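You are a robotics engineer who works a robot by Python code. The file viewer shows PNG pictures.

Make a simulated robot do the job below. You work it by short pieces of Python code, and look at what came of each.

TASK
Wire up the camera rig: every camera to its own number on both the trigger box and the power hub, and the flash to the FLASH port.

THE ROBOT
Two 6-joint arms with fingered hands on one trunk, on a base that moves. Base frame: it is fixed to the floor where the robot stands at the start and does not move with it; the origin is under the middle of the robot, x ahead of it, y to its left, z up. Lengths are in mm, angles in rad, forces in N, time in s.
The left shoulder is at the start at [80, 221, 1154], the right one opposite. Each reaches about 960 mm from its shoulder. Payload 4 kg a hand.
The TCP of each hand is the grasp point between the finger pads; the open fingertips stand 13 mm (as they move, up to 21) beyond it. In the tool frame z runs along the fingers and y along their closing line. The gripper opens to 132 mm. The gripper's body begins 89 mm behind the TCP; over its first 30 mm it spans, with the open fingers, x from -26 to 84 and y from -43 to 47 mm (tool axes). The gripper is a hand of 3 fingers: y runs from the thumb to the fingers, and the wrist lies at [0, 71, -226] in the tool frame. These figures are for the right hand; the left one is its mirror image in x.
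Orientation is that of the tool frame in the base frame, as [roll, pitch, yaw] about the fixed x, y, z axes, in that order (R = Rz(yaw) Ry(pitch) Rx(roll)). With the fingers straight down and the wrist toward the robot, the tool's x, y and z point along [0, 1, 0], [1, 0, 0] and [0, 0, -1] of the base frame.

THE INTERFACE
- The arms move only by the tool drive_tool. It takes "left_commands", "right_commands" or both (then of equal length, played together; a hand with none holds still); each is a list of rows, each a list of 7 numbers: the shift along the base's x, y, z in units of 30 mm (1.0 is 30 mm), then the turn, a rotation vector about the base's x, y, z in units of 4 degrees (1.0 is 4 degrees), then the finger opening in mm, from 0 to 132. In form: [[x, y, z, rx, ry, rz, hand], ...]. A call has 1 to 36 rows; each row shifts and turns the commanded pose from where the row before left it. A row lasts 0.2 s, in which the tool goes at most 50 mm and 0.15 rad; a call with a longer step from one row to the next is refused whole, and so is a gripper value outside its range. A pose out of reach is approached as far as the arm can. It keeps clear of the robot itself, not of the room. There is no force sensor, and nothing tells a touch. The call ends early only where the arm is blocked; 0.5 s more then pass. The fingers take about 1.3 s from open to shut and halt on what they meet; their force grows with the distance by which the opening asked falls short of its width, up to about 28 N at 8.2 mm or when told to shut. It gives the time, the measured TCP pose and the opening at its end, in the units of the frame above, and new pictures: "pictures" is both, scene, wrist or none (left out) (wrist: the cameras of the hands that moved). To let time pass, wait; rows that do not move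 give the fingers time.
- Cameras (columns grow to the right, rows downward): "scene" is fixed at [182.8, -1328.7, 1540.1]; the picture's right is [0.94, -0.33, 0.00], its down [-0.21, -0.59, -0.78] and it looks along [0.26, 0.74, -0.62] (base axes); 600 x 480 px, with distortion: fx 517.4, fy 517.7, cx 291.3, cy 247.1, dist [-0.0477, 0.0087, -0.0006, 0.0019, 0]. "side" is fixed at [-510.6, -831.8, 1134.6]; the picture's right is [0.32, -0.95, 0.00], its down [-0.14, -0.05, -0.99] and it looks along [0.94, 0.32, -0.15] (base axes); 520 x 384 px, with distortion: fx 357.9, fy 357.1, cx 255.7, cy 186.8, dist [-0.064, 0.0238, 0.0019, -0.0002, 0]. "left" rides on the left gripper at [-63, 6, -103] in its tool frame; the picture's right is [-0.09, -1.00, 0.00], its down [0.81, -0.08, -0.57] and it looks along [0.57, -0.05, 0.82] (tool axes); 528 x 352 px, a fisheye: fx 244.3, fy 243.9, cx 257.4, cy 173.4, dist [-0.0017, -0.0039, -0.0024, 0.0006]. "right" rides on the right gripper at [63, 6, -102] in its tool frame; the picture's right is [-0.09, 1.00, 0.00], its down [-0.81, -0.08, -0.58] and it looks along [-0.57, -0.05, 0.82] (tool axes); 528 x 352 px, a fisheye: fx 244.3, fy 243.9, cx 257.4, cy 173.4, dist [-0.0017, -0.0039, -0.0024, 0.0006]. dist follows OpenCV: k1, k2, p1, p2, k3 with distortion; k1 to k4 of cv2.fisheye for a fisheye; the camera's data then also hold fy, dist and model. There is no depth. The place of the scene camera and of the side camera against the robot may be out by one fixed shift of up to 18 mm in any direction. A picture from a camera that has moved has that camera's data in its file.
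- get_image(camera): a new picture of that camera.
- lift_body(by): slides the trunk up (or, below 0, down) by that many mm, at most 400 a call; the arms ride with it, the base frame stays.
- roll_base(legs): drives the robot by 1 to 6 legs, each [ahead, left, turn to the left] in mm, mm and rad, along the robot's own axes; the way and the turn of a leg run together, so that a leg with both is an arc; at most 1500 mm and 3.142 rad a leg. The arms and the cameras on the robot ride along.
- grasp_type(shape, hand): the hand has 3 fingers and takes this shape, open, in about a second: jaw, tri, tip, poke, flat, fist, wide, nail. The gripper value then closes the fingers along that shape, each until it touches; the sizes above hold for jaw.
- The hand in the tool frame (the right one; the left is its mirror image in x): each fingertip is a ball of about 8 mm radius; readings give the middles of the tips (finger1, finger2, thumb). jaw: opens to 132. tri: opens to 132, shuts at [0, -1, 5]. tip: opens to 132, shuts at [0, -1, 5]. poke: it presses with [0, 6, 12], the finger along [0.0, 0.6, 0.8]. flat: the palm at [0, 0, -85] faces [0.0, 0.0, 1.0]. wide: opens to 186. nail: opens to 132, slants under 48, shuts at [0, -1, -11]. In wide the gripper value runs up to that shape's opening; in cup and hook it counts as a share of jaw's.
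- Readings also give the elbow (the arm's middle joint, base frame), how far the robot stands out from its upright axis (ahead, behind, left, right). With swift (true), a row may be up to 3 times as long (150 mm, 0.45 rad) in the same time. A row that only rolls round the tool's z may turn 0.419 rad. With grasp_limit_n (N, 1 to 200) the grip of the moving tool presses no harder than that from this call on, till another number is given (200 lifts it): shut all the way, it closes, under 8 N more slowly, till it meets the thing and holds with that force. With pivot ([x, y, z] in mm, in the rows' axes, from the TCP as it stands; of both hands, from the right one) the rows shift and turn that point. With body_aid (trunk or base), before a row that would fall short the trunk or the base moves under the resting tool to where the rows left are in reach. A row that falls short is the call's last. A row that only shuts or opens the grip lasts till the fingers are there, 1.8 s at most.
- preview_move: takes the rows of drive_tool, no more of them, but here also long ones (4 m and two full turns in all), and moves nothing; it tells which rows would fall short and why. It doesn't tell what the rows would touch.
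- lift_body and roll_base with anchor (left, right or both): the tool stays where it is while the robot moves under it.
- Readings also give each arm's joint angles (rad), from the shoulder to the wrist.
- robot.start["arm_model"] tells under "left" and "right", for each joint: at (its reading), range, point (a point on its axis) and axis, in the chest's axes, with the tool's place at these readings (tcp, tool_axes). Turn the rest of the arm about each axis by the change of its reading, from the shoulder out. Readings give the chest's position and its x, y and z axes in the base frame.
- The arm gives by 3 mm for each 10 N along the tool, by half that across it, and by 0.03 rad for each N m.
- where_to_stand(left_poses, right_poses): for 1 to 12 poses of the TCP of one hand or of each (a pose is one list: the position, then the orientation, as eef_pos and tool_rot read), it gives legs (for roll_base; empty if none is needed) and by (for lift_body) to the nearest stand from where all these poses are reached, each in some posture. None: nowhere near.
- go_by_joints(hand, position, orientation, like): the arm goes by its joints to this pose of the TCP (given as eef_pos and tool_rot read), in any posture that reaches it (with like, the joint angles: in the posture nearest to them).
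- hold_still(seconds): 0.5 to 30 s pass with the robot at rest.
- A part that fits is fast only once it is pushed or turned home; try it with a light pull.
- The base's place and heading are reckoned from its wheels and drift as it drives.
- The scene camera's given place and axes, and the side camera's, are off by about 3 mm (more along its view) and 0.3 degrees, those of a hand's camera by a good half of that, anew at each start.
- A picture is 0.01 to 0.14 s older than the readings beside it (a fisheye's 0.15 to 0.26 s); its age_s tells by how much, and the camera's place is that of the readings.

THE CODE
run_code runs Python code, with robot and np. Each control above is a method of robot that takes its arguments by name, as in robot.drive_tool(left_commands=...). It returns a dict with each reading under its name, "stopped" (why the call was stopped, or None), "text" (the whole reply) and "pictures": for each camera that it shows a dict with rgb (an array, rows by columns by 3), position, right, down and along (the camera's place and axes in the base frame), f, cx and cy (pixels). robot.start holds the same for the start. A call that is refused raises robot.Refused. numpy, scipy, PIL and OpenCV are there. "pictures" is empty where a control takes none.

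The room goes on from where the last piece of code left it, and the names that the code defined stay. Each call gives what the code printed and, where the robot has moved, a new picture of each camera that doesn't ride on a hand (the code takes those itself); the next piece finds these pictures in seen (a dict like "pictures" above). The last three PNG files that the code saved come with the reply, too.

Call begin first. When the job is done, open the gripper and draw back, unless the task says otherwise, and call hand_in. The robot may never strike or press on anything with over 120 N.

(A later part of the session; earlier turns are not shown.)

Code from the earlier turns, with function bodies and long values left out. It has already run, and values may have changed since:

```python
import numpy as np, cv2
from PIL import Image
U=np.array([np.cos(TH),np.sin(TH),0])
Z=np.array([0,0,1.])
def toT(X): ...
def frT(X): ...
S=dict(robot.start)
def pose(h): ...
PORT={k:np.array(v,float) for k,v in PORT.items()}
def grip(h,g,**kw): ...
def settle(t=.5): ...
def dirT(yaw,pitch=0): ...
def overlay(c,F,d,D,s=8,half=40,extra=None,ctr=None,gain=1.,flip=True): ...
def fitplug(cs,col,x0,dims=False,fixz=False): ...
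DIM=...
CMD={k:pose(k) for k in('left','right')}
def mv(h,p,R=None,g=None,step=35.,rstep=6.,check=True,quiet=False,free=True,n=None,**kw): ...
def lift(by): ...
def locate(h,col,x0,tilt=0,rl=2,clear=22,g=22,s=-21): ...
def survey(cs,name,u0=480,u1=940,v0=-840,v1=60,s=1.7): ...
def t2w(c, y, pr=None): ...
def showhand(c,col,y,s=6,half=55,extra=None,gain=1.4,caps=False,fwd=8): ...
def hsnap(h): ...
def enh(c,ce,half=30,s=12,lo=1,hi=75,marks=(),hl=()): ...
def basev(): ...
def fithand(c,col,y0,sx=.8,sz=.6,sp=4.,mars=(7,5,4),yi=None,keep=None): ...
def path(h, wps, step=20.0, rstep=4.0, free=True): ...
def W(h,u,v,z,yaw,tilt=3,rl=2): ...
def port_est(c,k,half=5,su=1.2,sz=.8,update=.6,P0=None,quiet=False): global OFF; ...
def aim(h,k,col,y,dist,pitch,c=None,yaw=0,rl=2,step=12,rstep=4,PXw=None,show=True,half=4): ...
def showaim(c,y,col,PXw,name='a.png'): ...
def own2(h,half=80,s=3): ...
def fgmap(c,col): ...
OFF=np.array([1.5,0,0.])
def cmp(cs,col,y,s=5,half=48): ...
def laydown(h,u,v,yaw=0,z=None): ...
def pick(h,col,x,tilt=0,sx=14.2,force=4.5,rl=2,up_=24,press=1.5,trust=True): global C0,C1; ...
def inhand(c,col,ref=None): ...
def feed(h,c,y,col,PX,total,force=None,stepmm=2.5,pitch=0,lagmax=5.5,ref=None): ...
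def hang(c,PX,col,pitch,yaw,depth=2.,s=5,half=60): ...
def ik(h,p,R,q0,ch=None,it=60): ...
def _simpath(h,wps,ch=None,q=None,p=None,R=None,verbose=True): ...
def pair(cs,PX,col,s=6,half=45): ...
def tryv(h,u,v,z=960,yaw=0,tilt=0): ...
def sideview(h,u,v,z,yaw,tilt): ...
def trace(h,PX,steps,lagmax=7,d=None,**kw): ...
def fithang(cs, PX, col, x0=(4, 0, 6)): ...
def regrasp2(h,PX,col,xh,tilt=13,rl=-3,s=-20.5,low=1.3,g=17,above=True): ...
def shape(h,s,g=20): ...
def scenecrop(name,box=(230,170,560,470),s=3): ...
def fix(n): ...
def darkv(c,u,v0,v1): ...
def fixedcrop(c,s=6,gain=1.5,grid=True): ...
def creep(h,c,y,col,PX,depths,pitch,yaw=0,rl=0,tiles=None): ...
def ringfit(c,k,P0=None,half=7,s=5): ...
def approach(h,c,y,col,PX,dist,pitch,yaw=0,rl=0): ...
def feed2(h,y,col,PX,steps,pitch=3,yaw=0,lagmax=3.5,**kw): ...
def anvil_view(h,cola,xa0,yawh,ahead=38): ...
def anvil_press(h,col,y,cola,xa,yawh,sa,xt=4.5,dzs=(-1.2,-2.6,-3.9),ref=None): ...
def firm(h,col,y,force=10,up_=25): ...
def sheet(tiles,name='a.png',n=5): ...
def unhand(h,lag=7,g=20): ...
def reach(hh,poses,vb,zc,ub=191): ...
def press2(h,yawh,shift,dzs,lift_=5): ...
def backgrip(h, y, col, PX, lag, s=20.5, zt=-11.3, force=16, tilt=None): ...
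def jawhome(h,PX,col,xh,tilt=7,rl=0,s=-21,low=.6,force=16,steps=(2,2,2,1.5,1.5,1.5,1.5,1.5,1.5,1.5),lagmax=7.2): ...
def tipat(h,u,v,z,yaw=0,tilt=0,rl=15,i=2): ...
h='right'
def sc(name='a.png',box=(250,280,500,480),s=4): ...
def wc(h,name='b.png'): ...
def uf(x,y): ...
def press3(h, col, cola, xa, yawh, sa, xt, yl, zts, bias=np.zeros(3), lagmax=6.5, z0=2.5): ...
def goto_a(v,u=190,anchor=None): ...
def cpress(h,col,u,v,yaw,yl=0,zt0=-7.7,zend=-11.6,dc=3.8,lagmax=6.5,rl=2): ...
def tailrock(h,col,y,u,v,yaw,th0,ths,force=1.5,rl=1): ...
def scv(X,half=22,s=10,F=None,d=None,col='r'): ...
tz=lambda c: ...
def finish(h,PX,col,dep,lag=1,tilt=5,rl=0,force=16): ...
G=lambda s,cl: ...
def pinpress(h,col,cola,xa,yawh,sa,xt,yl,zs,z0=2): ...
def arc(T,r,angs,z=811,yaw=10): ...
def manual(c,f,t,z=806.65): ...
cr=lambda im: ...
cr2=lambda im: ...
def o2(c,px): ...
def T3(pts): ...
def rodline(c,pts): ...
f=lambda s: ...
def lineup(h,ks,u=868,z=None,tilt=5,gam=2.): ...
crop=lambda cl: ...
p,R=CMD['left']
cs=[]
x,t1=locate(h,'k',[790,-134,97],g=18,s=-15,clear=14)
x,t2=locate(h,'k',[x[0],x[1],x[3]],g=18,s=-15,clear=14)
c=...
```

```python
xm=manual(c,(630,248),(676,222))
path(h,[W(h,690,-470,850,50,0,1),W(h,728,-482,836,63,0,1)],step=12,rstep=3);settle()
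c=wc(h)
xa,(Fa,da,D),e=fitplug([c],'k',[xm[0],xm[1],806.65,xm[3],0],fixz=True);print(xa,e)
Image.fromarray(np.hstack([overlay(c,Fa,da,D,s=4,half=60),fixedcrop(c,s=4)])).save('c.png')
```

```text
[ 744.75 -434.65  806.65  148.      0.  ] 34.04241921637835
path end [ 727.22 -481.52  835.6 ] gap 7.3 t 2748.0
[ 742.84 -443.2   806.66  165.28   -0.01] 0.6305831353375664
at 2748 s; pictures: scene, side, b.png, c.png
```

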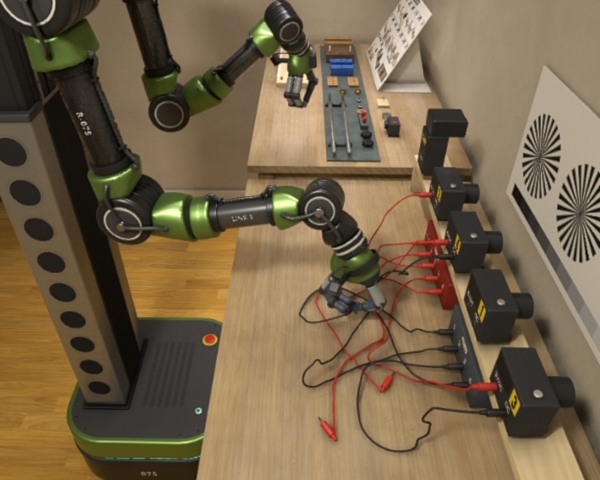

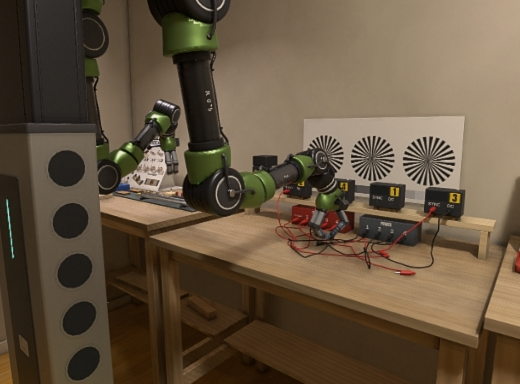

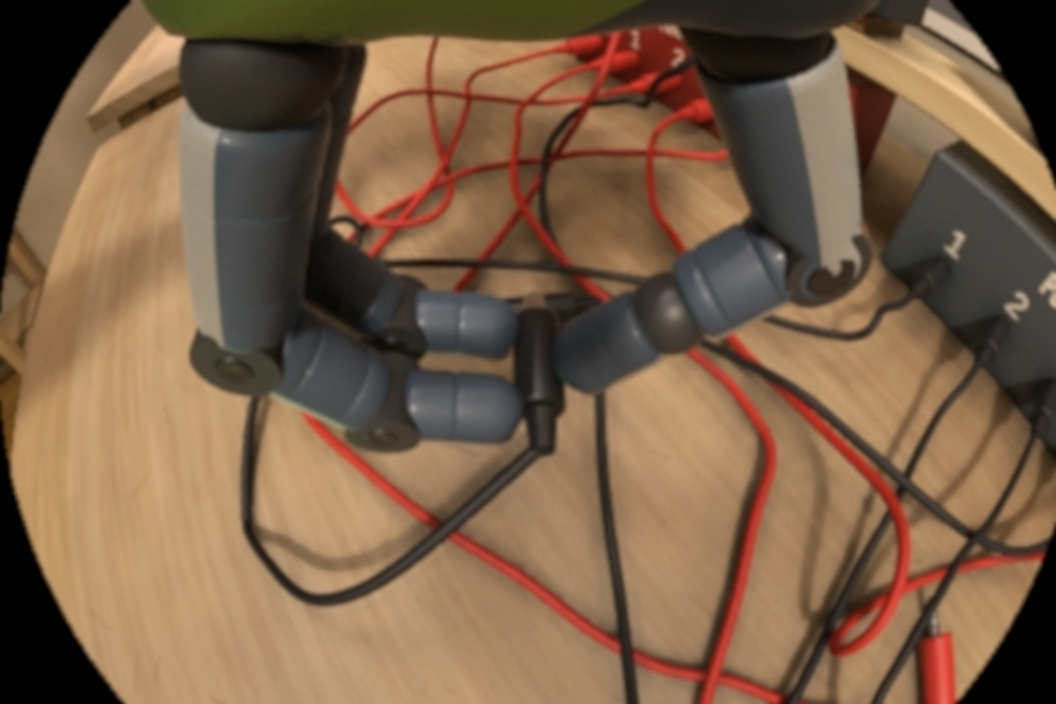

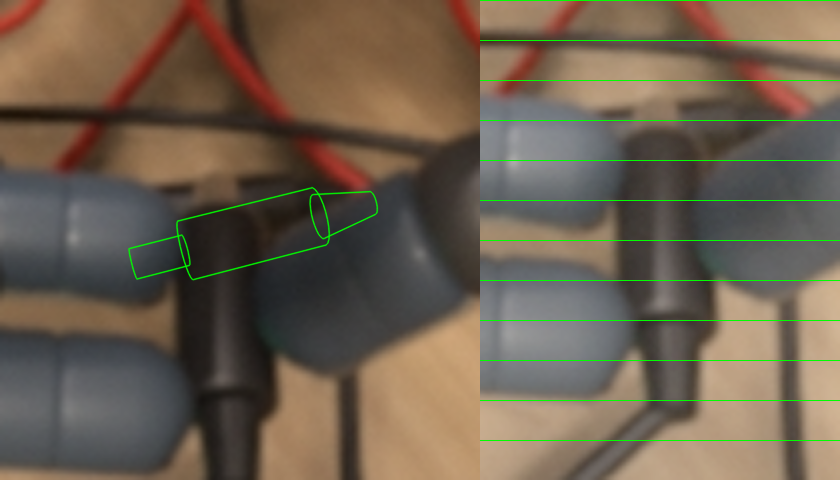

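```python
mv(h,*W(h,716,-505,830,63,0,1),quiet=True,step=10);settle()
c=wc(h)
xa,(Fa,da,D),e=fitplug([c],'k',[743,-437,806.65,155,0],fixz=True);print(xa,e)
Image.fromarray(np.hstack([overlay(c,Fa,da,D,s=6,half=40),fixedcrop(c,s=4)])).save('c.png')
```

```text
[ 746.94 -431.68  806.66  143.39   -0.15] 0.6702881317665884
at 2750 s; pictures: scene, side, b.png, c.png
```

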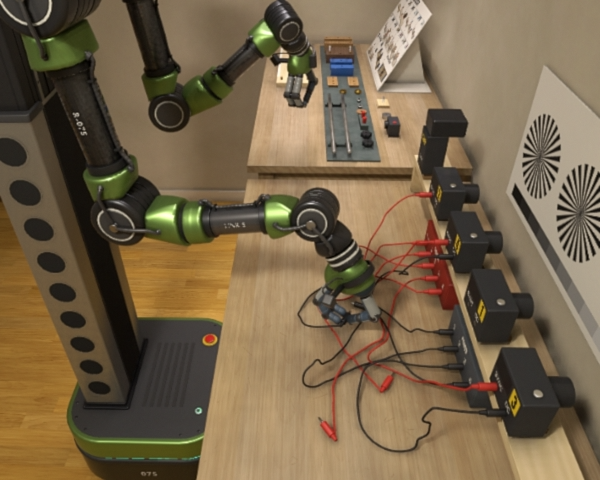

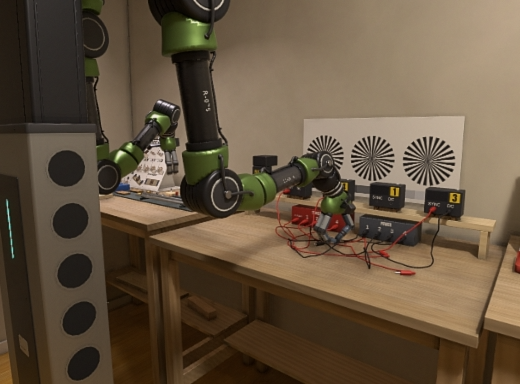

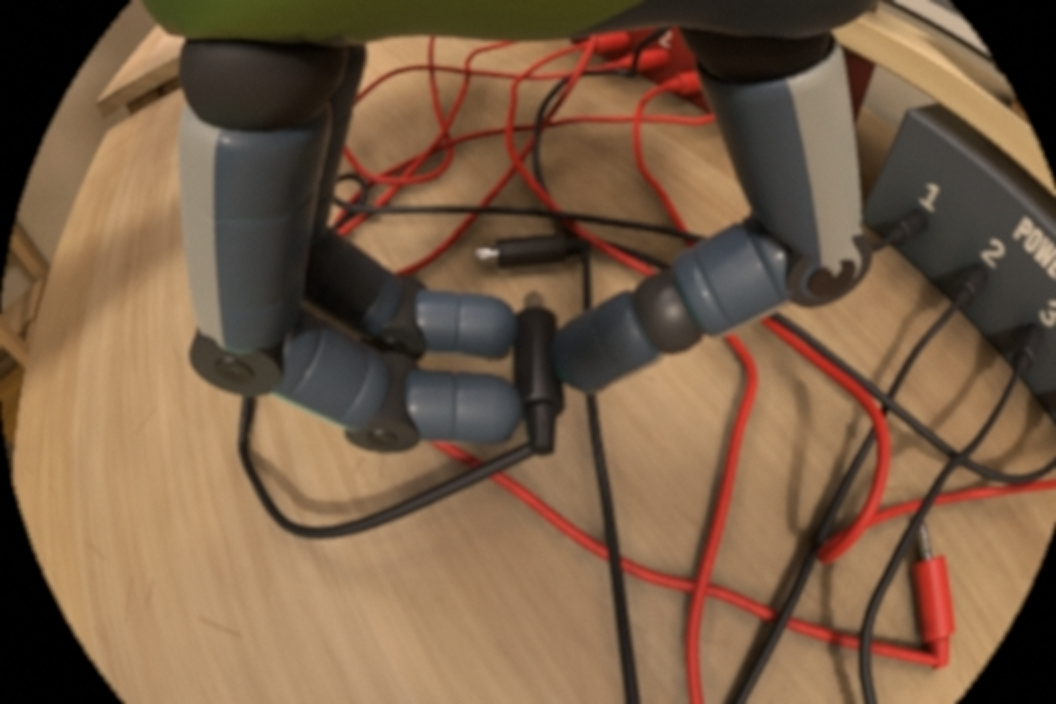

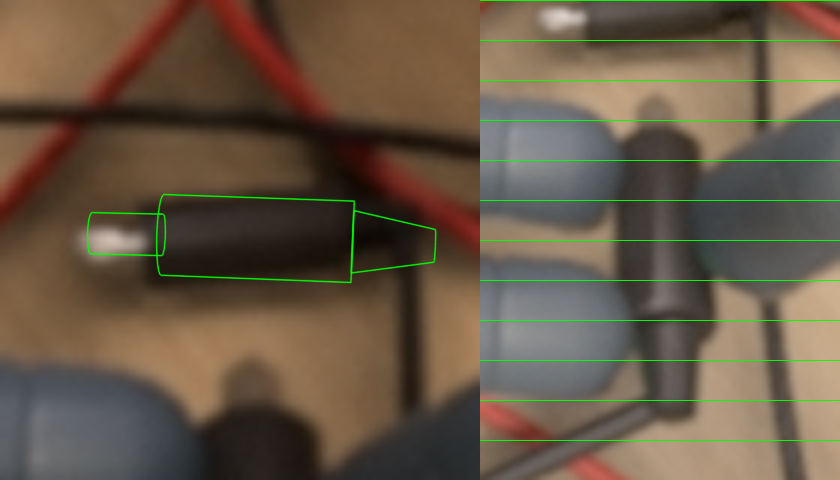

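```python
xa=manual(c,(497,254.5),(587,245))
Image.fromarray(overlay(c,frT(xa[:3]),dirT(xa[3]),DIM['k'],s=6,half=40)).save('a.png')
tl=press3(h,'k','k',xa,xa[3]-86,-21.5,2.6,-.5,(-7.6,-9.4),st=.7,lagmax=5.5)
p,R=CMD[h];grip(h,0,grasp_limit_n=2);mv(h,p+Z*12,R,step=3,quiet=True);settle();c=hsnap(h)
tl=list(tl)+[fixedcrop(c,s=4)]
Image.fromarray(np.hstack([tl[0]]+tl[-3:])).save('c.png');print(S['right_finger_gap'])
```

```text
[ 743.42 -432.61  806.65  155.93    0.  ] 35.82645911540921
path end [ 762.67 -439.14  811.1 ] gap 7.5 t 2753.2
  hover err [-0.8  -0.36 -1.36]
  cmd -8.3 zt -7.6 8.6
  cmd -9.0 zt -7.7 8.9
  cmd -9.7 zt -8.2 8.7
  cmd -10.4 zt -9.1 8.3
  cmd -11.1 zt -9.2 8.3
  cmd -11.8 zt -9.5 8.6
9.1
at 2763 s; pictures: scene, side, a.png, c.png
```

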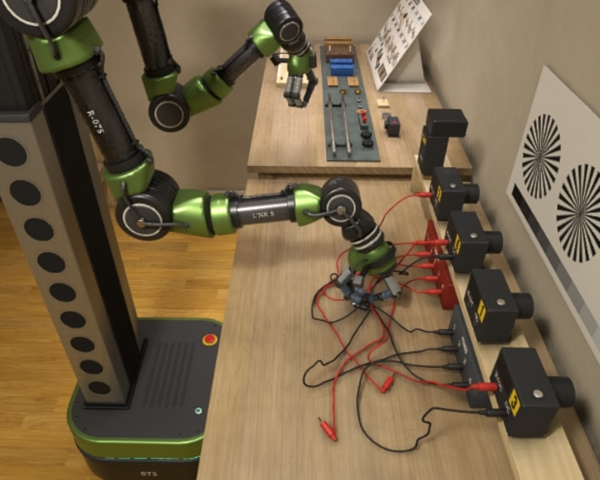

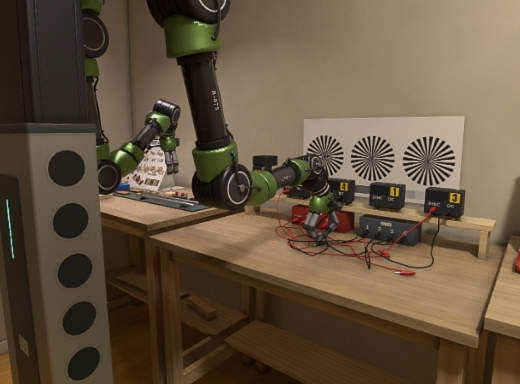

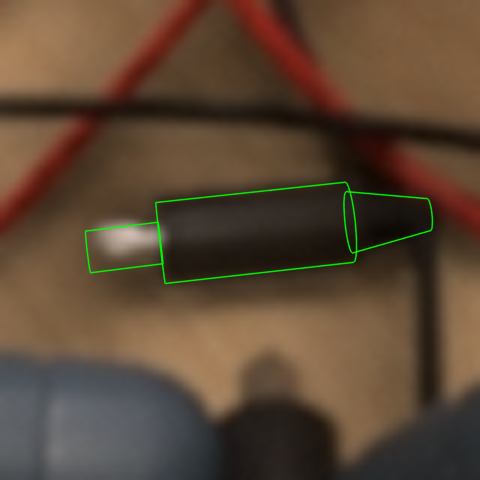

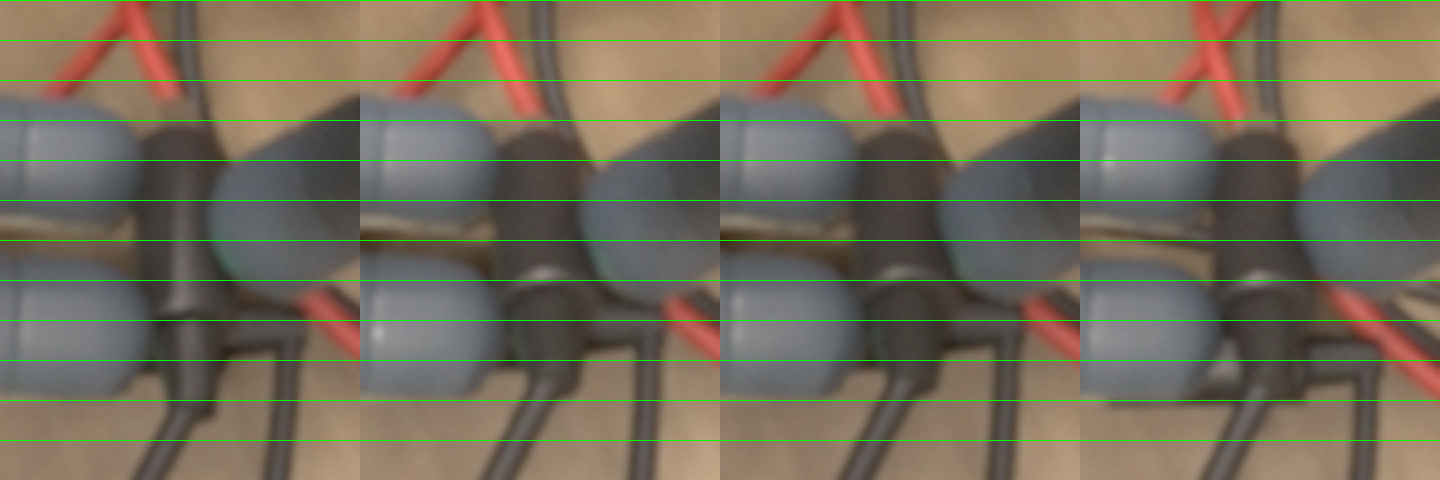

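```python
grip(h,0,grasp_limit_n=3)
mv(h,*W(h,716,-505,830,63,0,1),quiet=True,step=10);settle()
c=wc(h)
y1,e=fithand(c,'k',[-14,-.5,-8.5,-2,14],sx=.3,sz=3,sp=6);print(y1,e,S['right_finger_gap'])
Image.fromarray(np.hstack([fixedcrop(c,s=4),showhand(c,'k',y1,s=4,half=60),overlay(c,frT(xa[:3]),dirT(xa[3]),DIM['k'],s=6,half=40)])).save('c.png')
```

```text
[-13.7   -0.57  -6.94  -3.25  10.59] 0.4919665848666564 8.1
at 2766 s; pictures: scene, side, b.png, c.png
```

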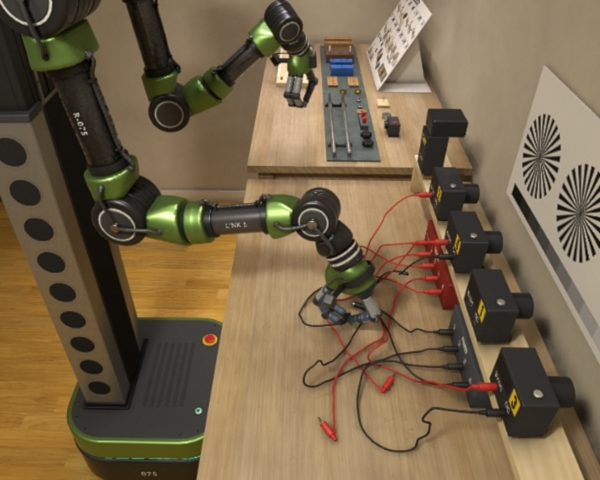

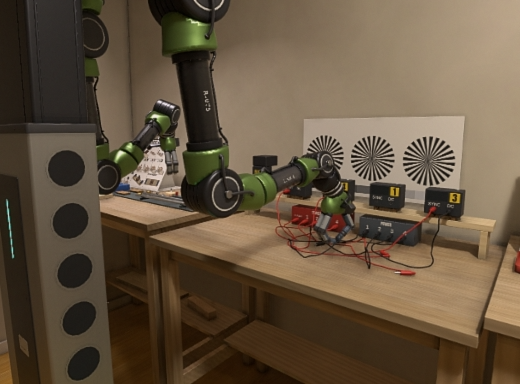

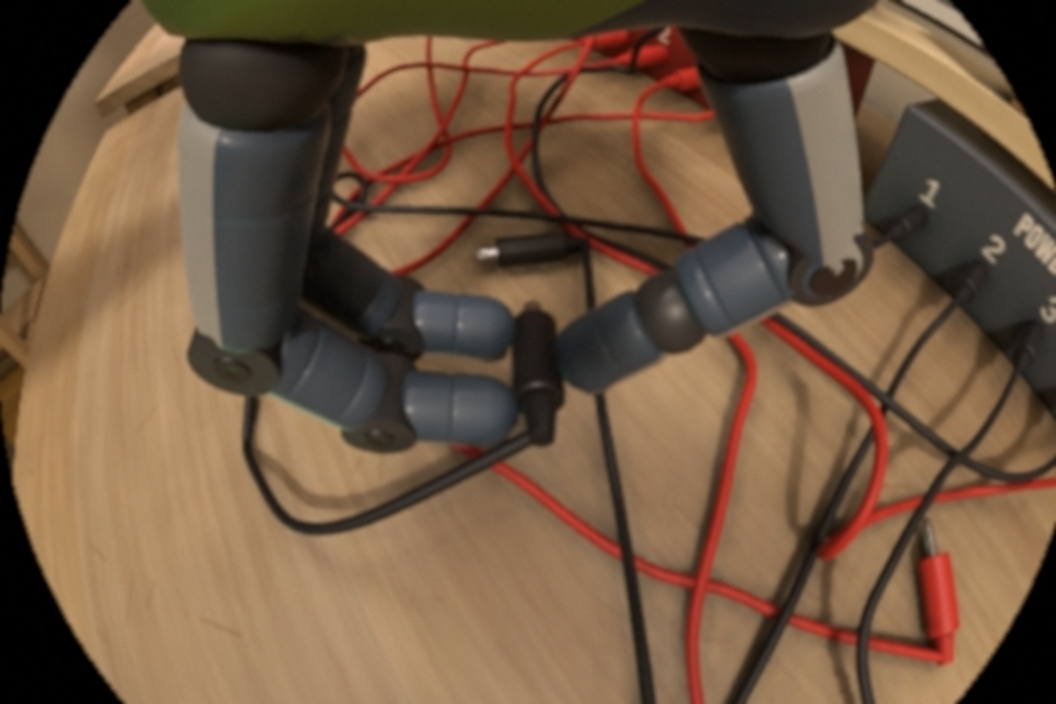

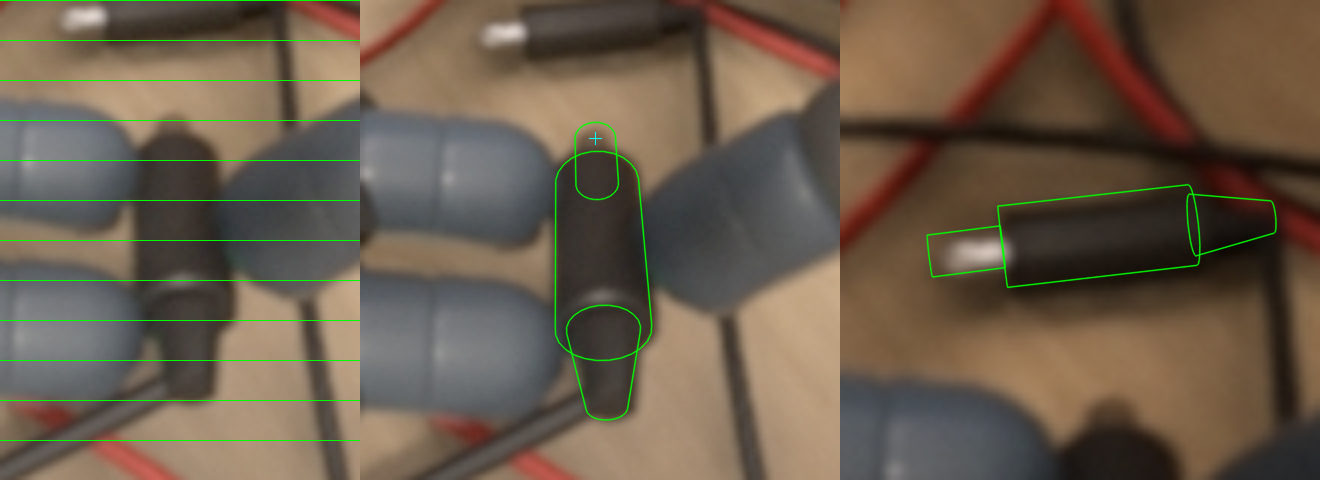

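```python
xa=manual(c,(499,254.5),(589,245))
tl=press3(h,'k','k',xa,xa[3]-93,-21.5,-3.0,-.5,(-8.6,-10.4),st=.7,lagmax=4.2)
p,R=CMD[h];grip(h,0,grasp_limit_n=2);mv(h,p+Z*12,R,step=3,quiet=True);settle();c=hsnap(h)
tl=list(tl)+[fixedcrop(c,s=4)]
Image.fromarray(np.hstack([tl[0]]+tl[-3:])).save('c.png');print(S['right_finger_gap'])
```

```text
[ 743.12 -435.73  806.65  155.53    0.  ] 35.23550741963904
path end [ 760.35 -445.46  811.4 ] gap 8.3 t 2769.1
  hover err [-0.29  1.57  0.14]
  cmd -9.3 zt -7.6 7.9
  cmd -10.0 zt -8.0 7.9
  cmd -10.7 zt -9.3 8.0
  cmd -11.4 zt -9.4 8.0
  cmd -12.1 zt -8.9 8.0
  cmd -12.8 zt -9.1 8.0
  cmd -13.5 zt -10.2 8.6
  cmd -14.2 zt -10.3 8.6
  cmd -14.9 zt -9.2 8.9
8.3
at 2781 s; pictures: scene, side, c.png
```

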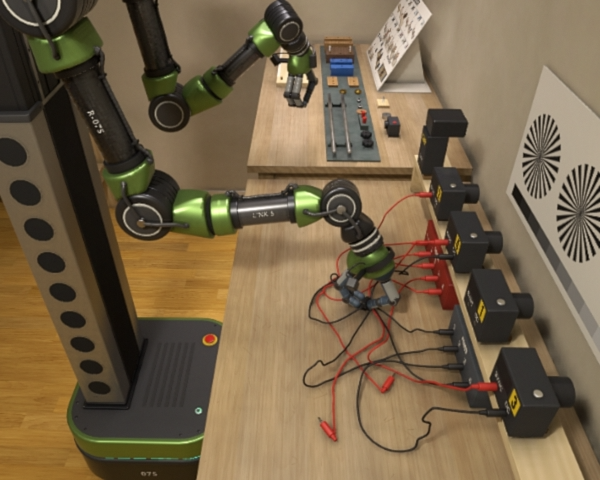

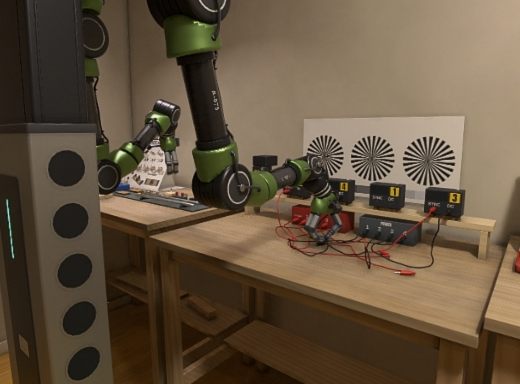

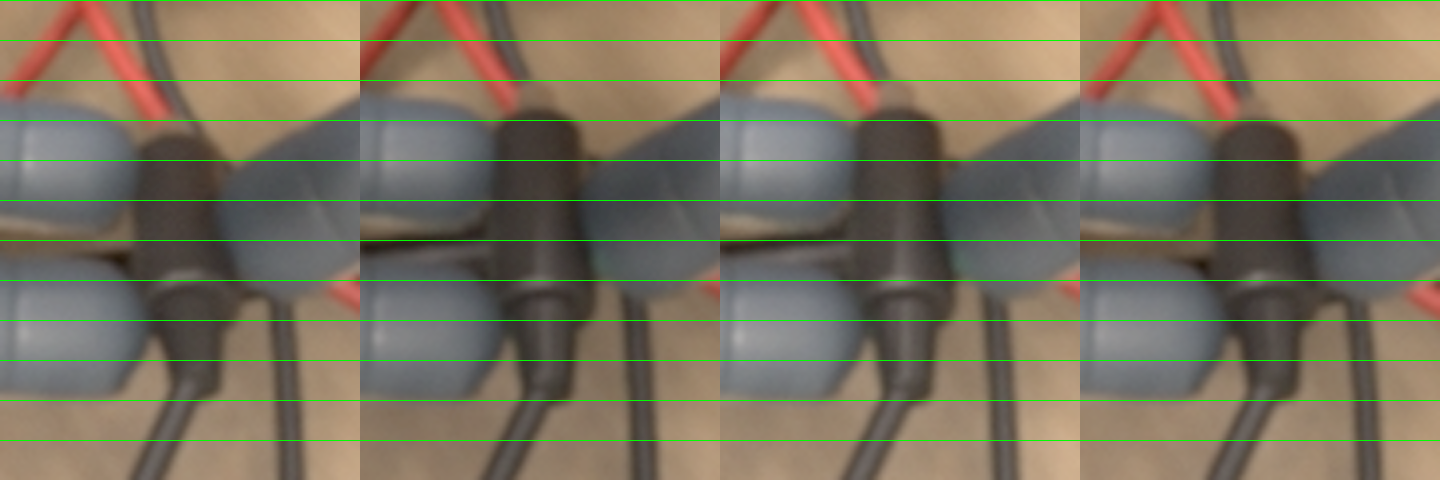

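```python
grip(h,0,grasp_limit_n=3.5)
path(h,[W(h,735,-475,835,60,0,1),W(h,640,-500,850,25,5,1)],step=12,rstep=3);settle();c=hsnap(h);t0=fixedcrop(c,s=4)
grip(h,0,grasp_limit_n=5.5);grip(h,0,grasp_limit_n=8);settle();c=hsnap(h)
y,e=fithand(c,'k',[-13.9,-.3,-9.5,-2,9],sx=.3,sz=3,sp=6);print(y,e,S['right_finger_gap'],S['right_fingertips'])
Image.fromarray(np.hstack([t0,fixedcrop(c,s=4),showhand(c,'k',y,s=4,half=60),scv(pose(h)[0]+Z*10,half=16,s=15)])).save('c.png')
```

```text
path end [ 640.7 -500.9  849. ] gap 8.6 t 2785.0
[-14.06  -0.75 -10.41  -4.65   5.1 ] 0.5373725491760369 8.7 [[11.5, 12.5, -11.2], [-12.0, 11.2, -11.0], [-0.7, -13.0, -13.7]]
at 2787 s; pictures: scene, side, c.png
```

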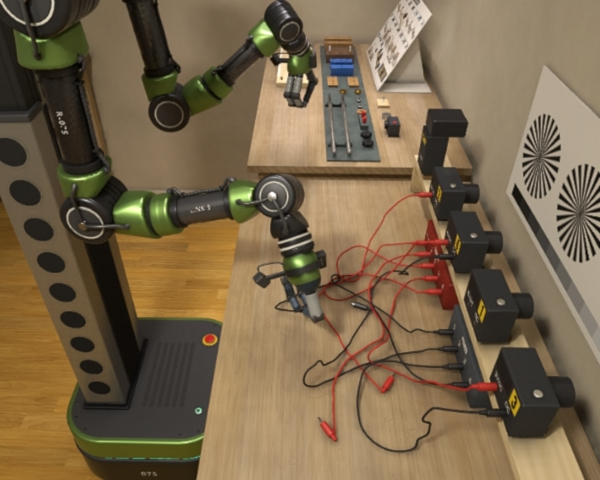

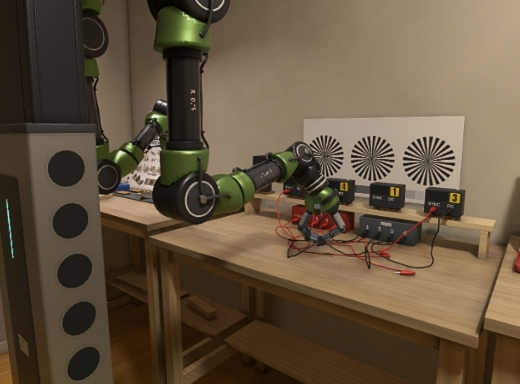

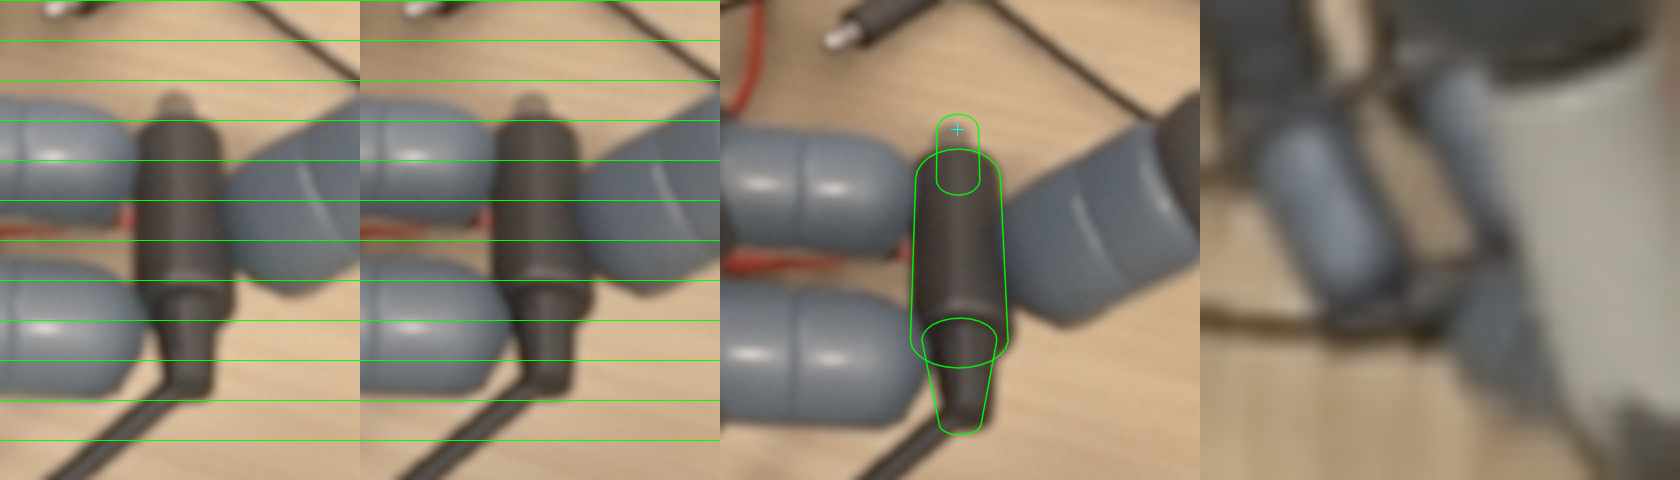

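```python
y=np.array([-14.1,-.6,-10.5,-3.5,8.])
mv(h,*W(h,660,-520,900,10,8,0),quiet=True,step=12)
lift(130);print(toT(pose(h)[0]),S['chest position'])
path(h,[W(h,700,-620,1070,3,10,0),W(h,740,-740,1080,3,10,0)],step=16);settle()
s_=sc('a.png',box=(280,220,540,480),s=4);print(S['right_finger_gap'])
```

```text
[ 660.96 -520.1  1029.3 ] [115.9, -245.7, 1529.0]
path end [ 739.32 -740.53 1080.1 ] gap 8.5 t 2795.0
8.5
at 2796 s; pictures: scene, side, a.png
```

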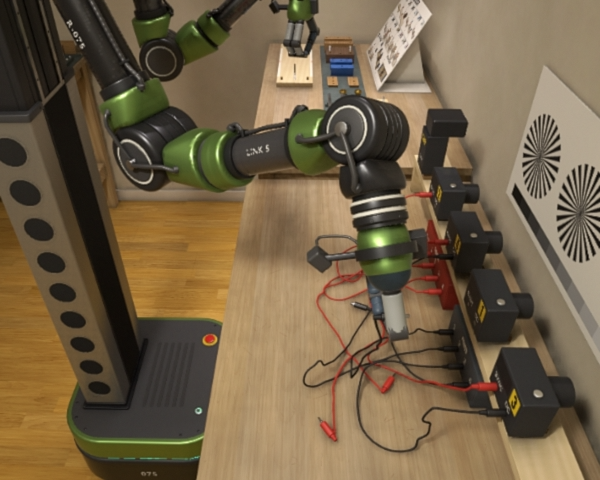

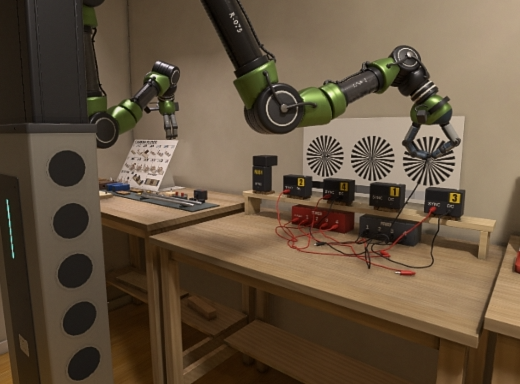

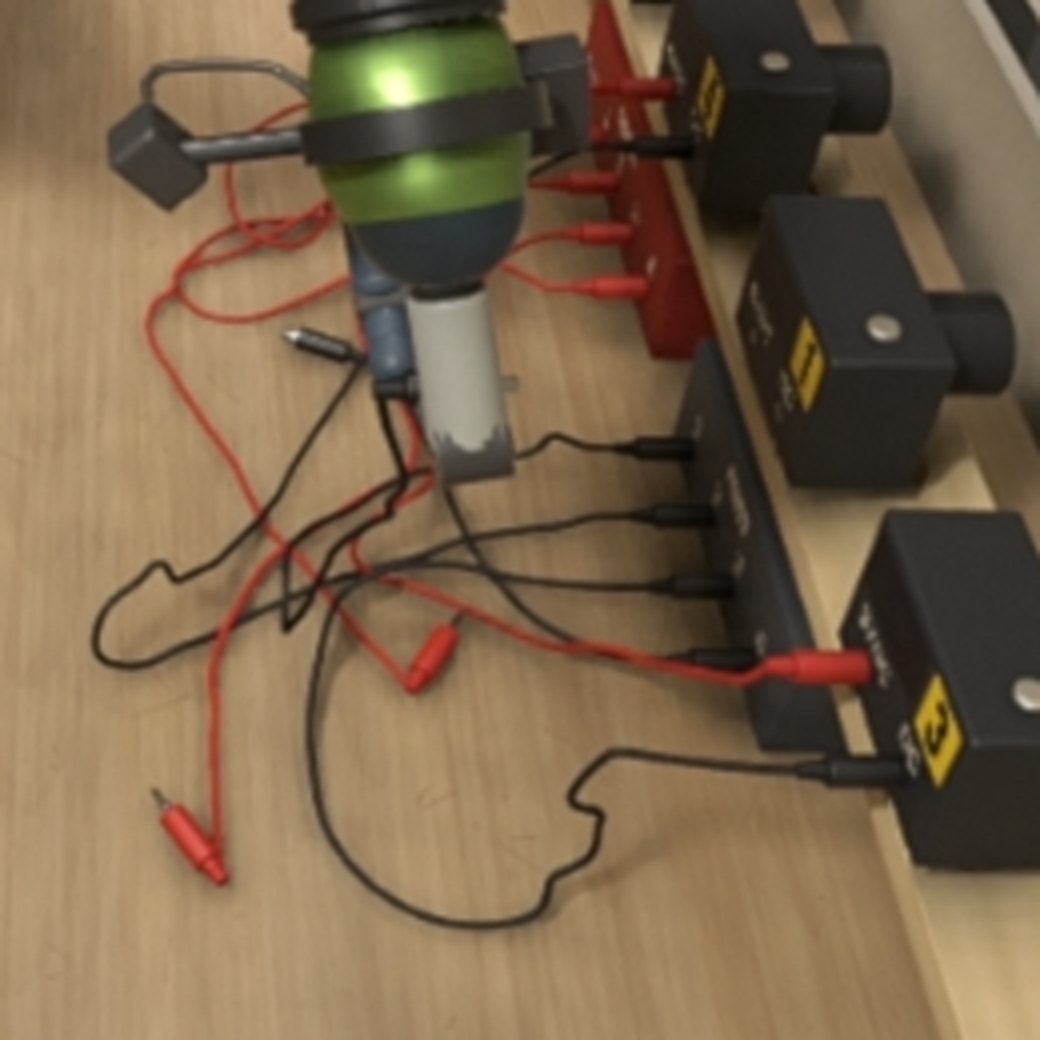

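```python
path(h,[W(h,750,-730,950,0,9,0),W(h,775,-660,930,0,9,0),W(h,820,-598,921,0,9,0)],step=14);settle()
c=wc(h)
PX,sco=port_est(c,'D1',half=7,update=1)
y2,e=fithand(c,'k',y,sx=.3,sz=1.5,sp=3);print(y2,e,S['right_finger_gap'])
Image.fromarray(np.hstack([enh(c,PX,s=8,half=30,marks=[PX]),fixedcrop(c,s=4)])).save('a.png')
```

```text
path end [ 819.93 -598.59  922.1 ] gap 8.1 t 2801.0
port D1 [ 918.05 -598.04  928.37] score 0.94 shift [-0.14 -0.6  -0.13]
[-14.5   -0.5  -10.55  -2.36   5.26] 0.5973185439427262 8.1
at 2801 s; pictures: scene, side, b.png, a.png
```

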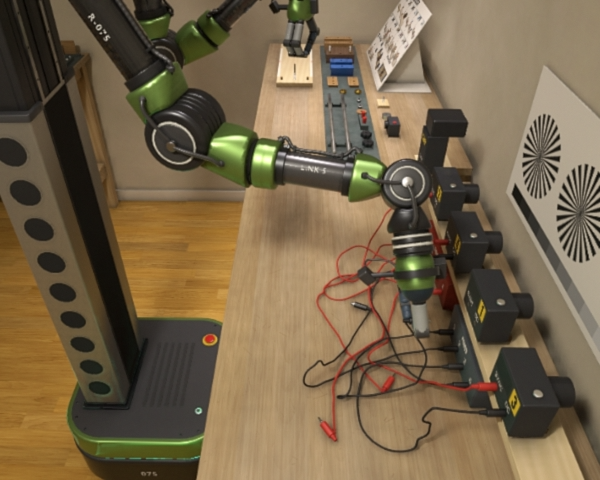

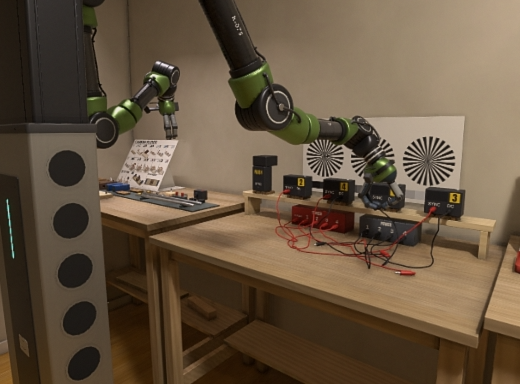

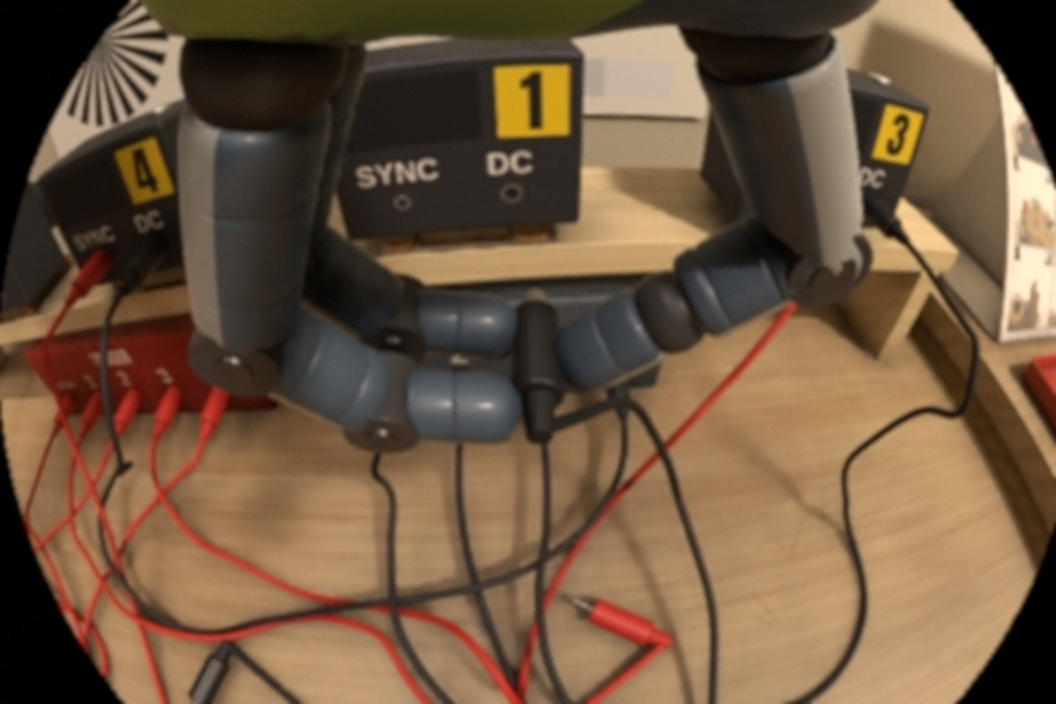

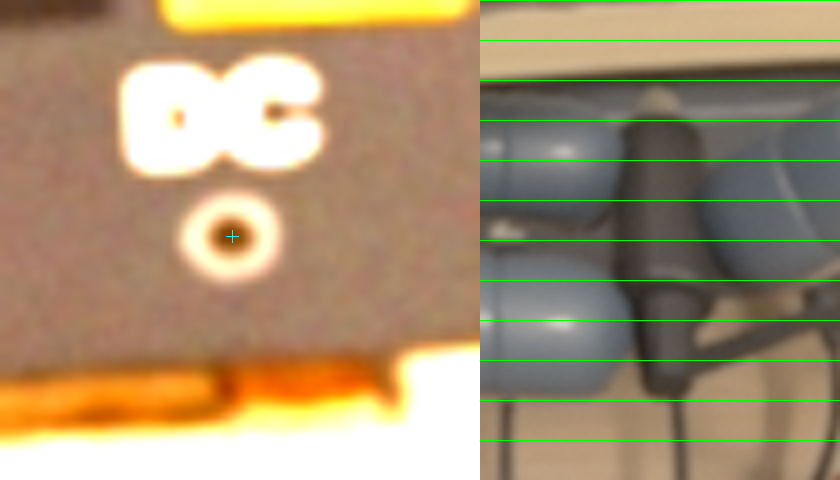

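```python
y=np.array([-14.3,-.65,-10.6,-3.,7.])
c,PX=aim(h,'D1','k',y,40,1,rl=0)
c,PX=aim(h,'D1','k',y,26,1,c=c,rl=0)
c,PX=aim(h,'D1','k',y,14,1,c=c,rl=0,step=6)
showaim(c,y,'k',PX);print(toT(pose(h)[0]))
```

```text
port D1 [ 917.3  -597.44  927.94] score 0.94 shift [-0.74  0.6  -0.56]
  tip to port: along 39.3, left 0.4, up -1.1 gap 8.1
port D1 [ 917.45 -598.28  928.4 ] score 0.93 shift [-0.15 -0.6  -0.1 ]
  tip to port: along 26.1, left -0.3, up -1.0 gap 8.1
port D1 [ 916.76 -597.23  928.03] score 0.89 shift [-0.75  0.81 -0.47]
  tip to port: along 12.9, left 0.2, up 0.5 gap 8.6
[ 882.04 -596.4   914.6 ]
at 2807 s; pictures: scene, side, a.png
```

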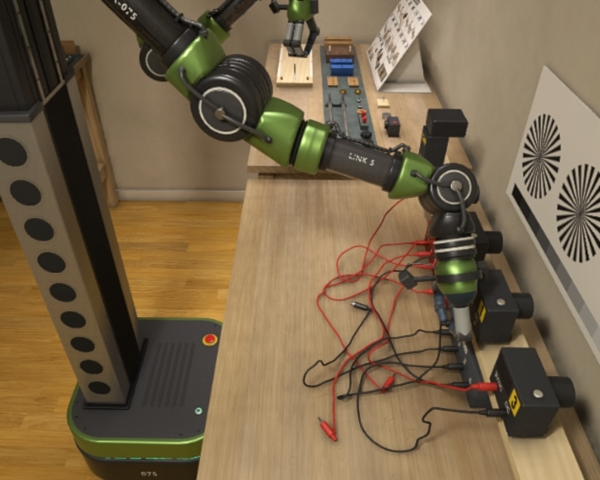

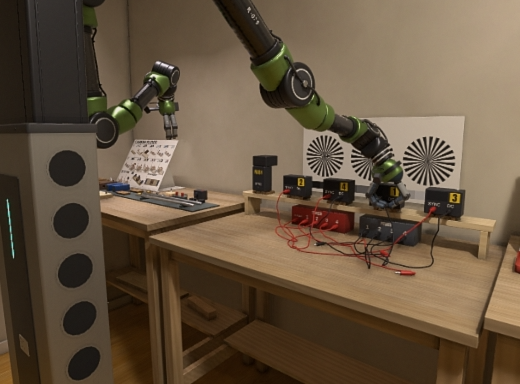

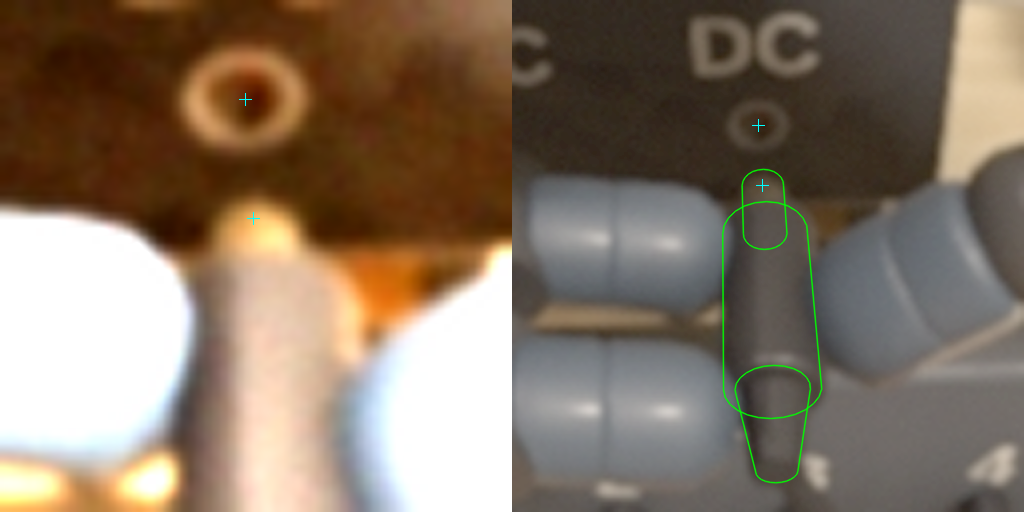

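```python
y=np.array([-14.3,-.8,-10.55,-3.,9.5])
c,PX=aim(h,'D1','k',y,8,0,c=c,rl=0,step=4)
c,t0=approach(h,c,y,'k',PX,2.5,0)
F,d=t2w(c,y);print(toT(F+d*9.5-PX))
c,tl=feed2(h,y,'k',PX,[2,2,2,1.5,1.5],pitch=0,lagmax=3.2)
F,d=t2w(c,y)
Image.fromarray(np.hstack([t0]+tl[-3:]+[cv2.resize(enh(c,F+d*2,s=10,half=30,marks=[PX]),(352,352))])).save('a.png')
```

```text
port D1 [ 916.17 -596.74  927.95] score 0.82 shift [-0.9   0.81 -0.55]
  tip to port: along 6.8, left 0.3, up 0.1 gap 8.6
[-3.09 -0.9   0.44]
  tip-port [-0.7 -0.2  2.1] lag [-0.4 -0.5 -1.9] gap 8.6
  tip-port [ 0.7 -0.6  1. ] lag [ 0.2 -0.1 -0.8] gap 8.7
  tip-port [ 1.9 -2.3  1.8] lag [ 1.   1.6 -1.5] gap 8.7
  tip-port [ 2.9 -2.1  1. ] lag [ 1.4  1.4 -0.7] gap 8.4
  tip-port [ 4.6 -1.2  1.1] lag [ 1.3  0.6 -0.9] gap 8.5
at 2816 s; pictures: scene, side, a.png
```

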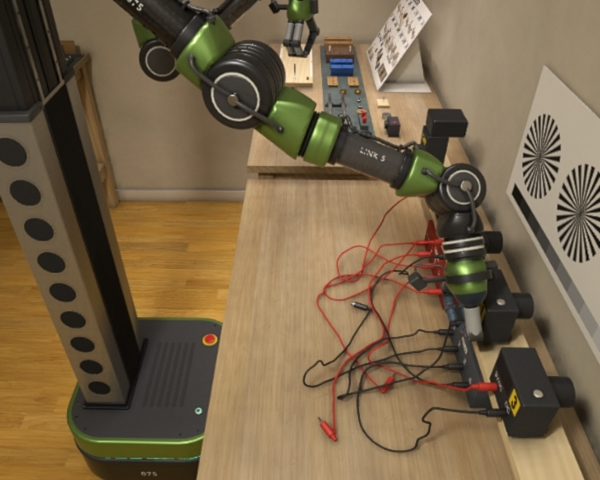

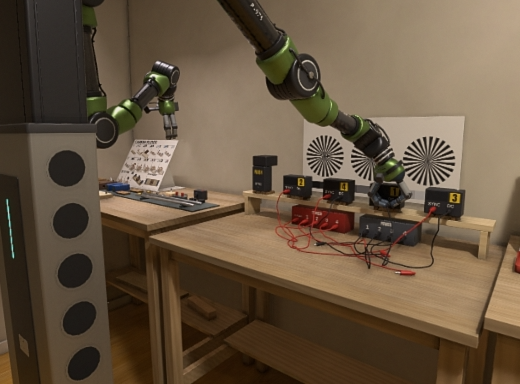

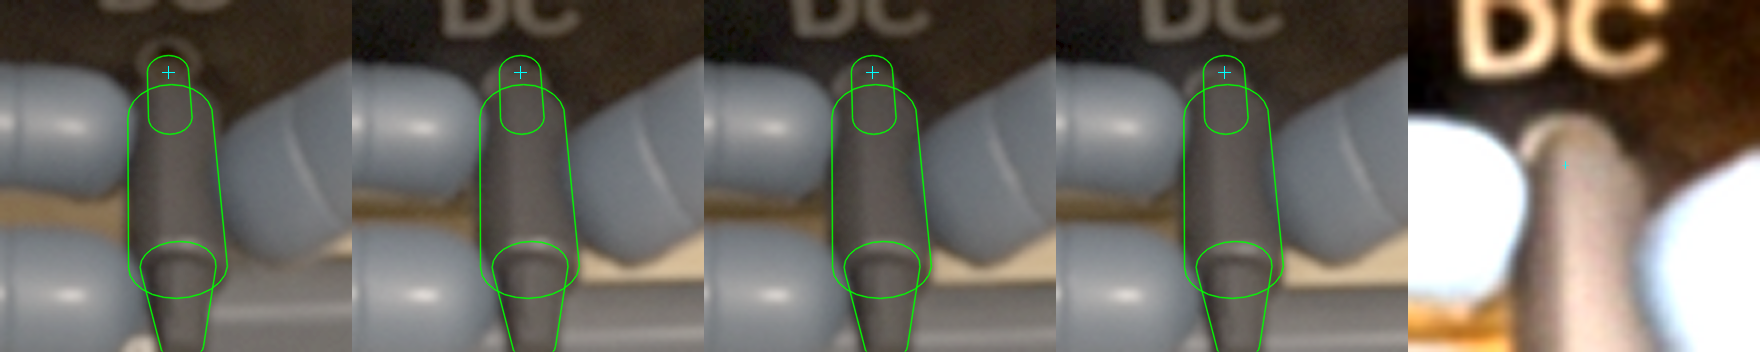

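```python
c,tl=feed2(h,y,'k',PX,[1.5,1.5,1.2],pitch=0,lagmax=2.8)
lag=toT(CMD[h][0]-c['tcp'])[0]
F,d=t2w(c,y);dep=toT(F+d*9.5-PX)[0];t0=cv2.resize(enh(c,F+d*2,s=10,half=30,marks=[PX]),(440,440))
xh,t=finish(h,PX,'k',dep,lag);c=wc(h)
p,R=CMD[h];mv(h,p-U*50+Z*10,R,step=12,quiet=True);settle();s_=fix('scene')
ts=[overlay(s_,PX-dirT(0,3)*(9.5-dep),dirT(0,3),DIM['k'],s=10,half=22,ctr=PX-U*15,gain=1.5),overlay(s_,frT(PORT['D3']+OFF),U,DIM['k'],s=10,half=22,gain=1.5)]
Image.fromarray(np.hstack([t0,t]+ts)).save('a.png')
```

```text
tip-port [ 5.3 -1.2 -0.1] lag [2.1 0.4 0.3] gap 8.6
  tip-port [ 7.3 -1.8  0.7] lag [ 1.6  1.1 -0.4] gap 8.7
  tip-port [ 8.1 -1.6 -0.2] lag [2.  0.9 0.4] gap 7.6
path end [ 878.93 -597.24  953.7 ] gap 19.4 t 2823.6
hang depth,yaw,pitch,dv,dz [15.32 31.41  4.96  3.83 -1.15] 0.73
at 2830 s; pictures: scene, side, b.png, a.png
```

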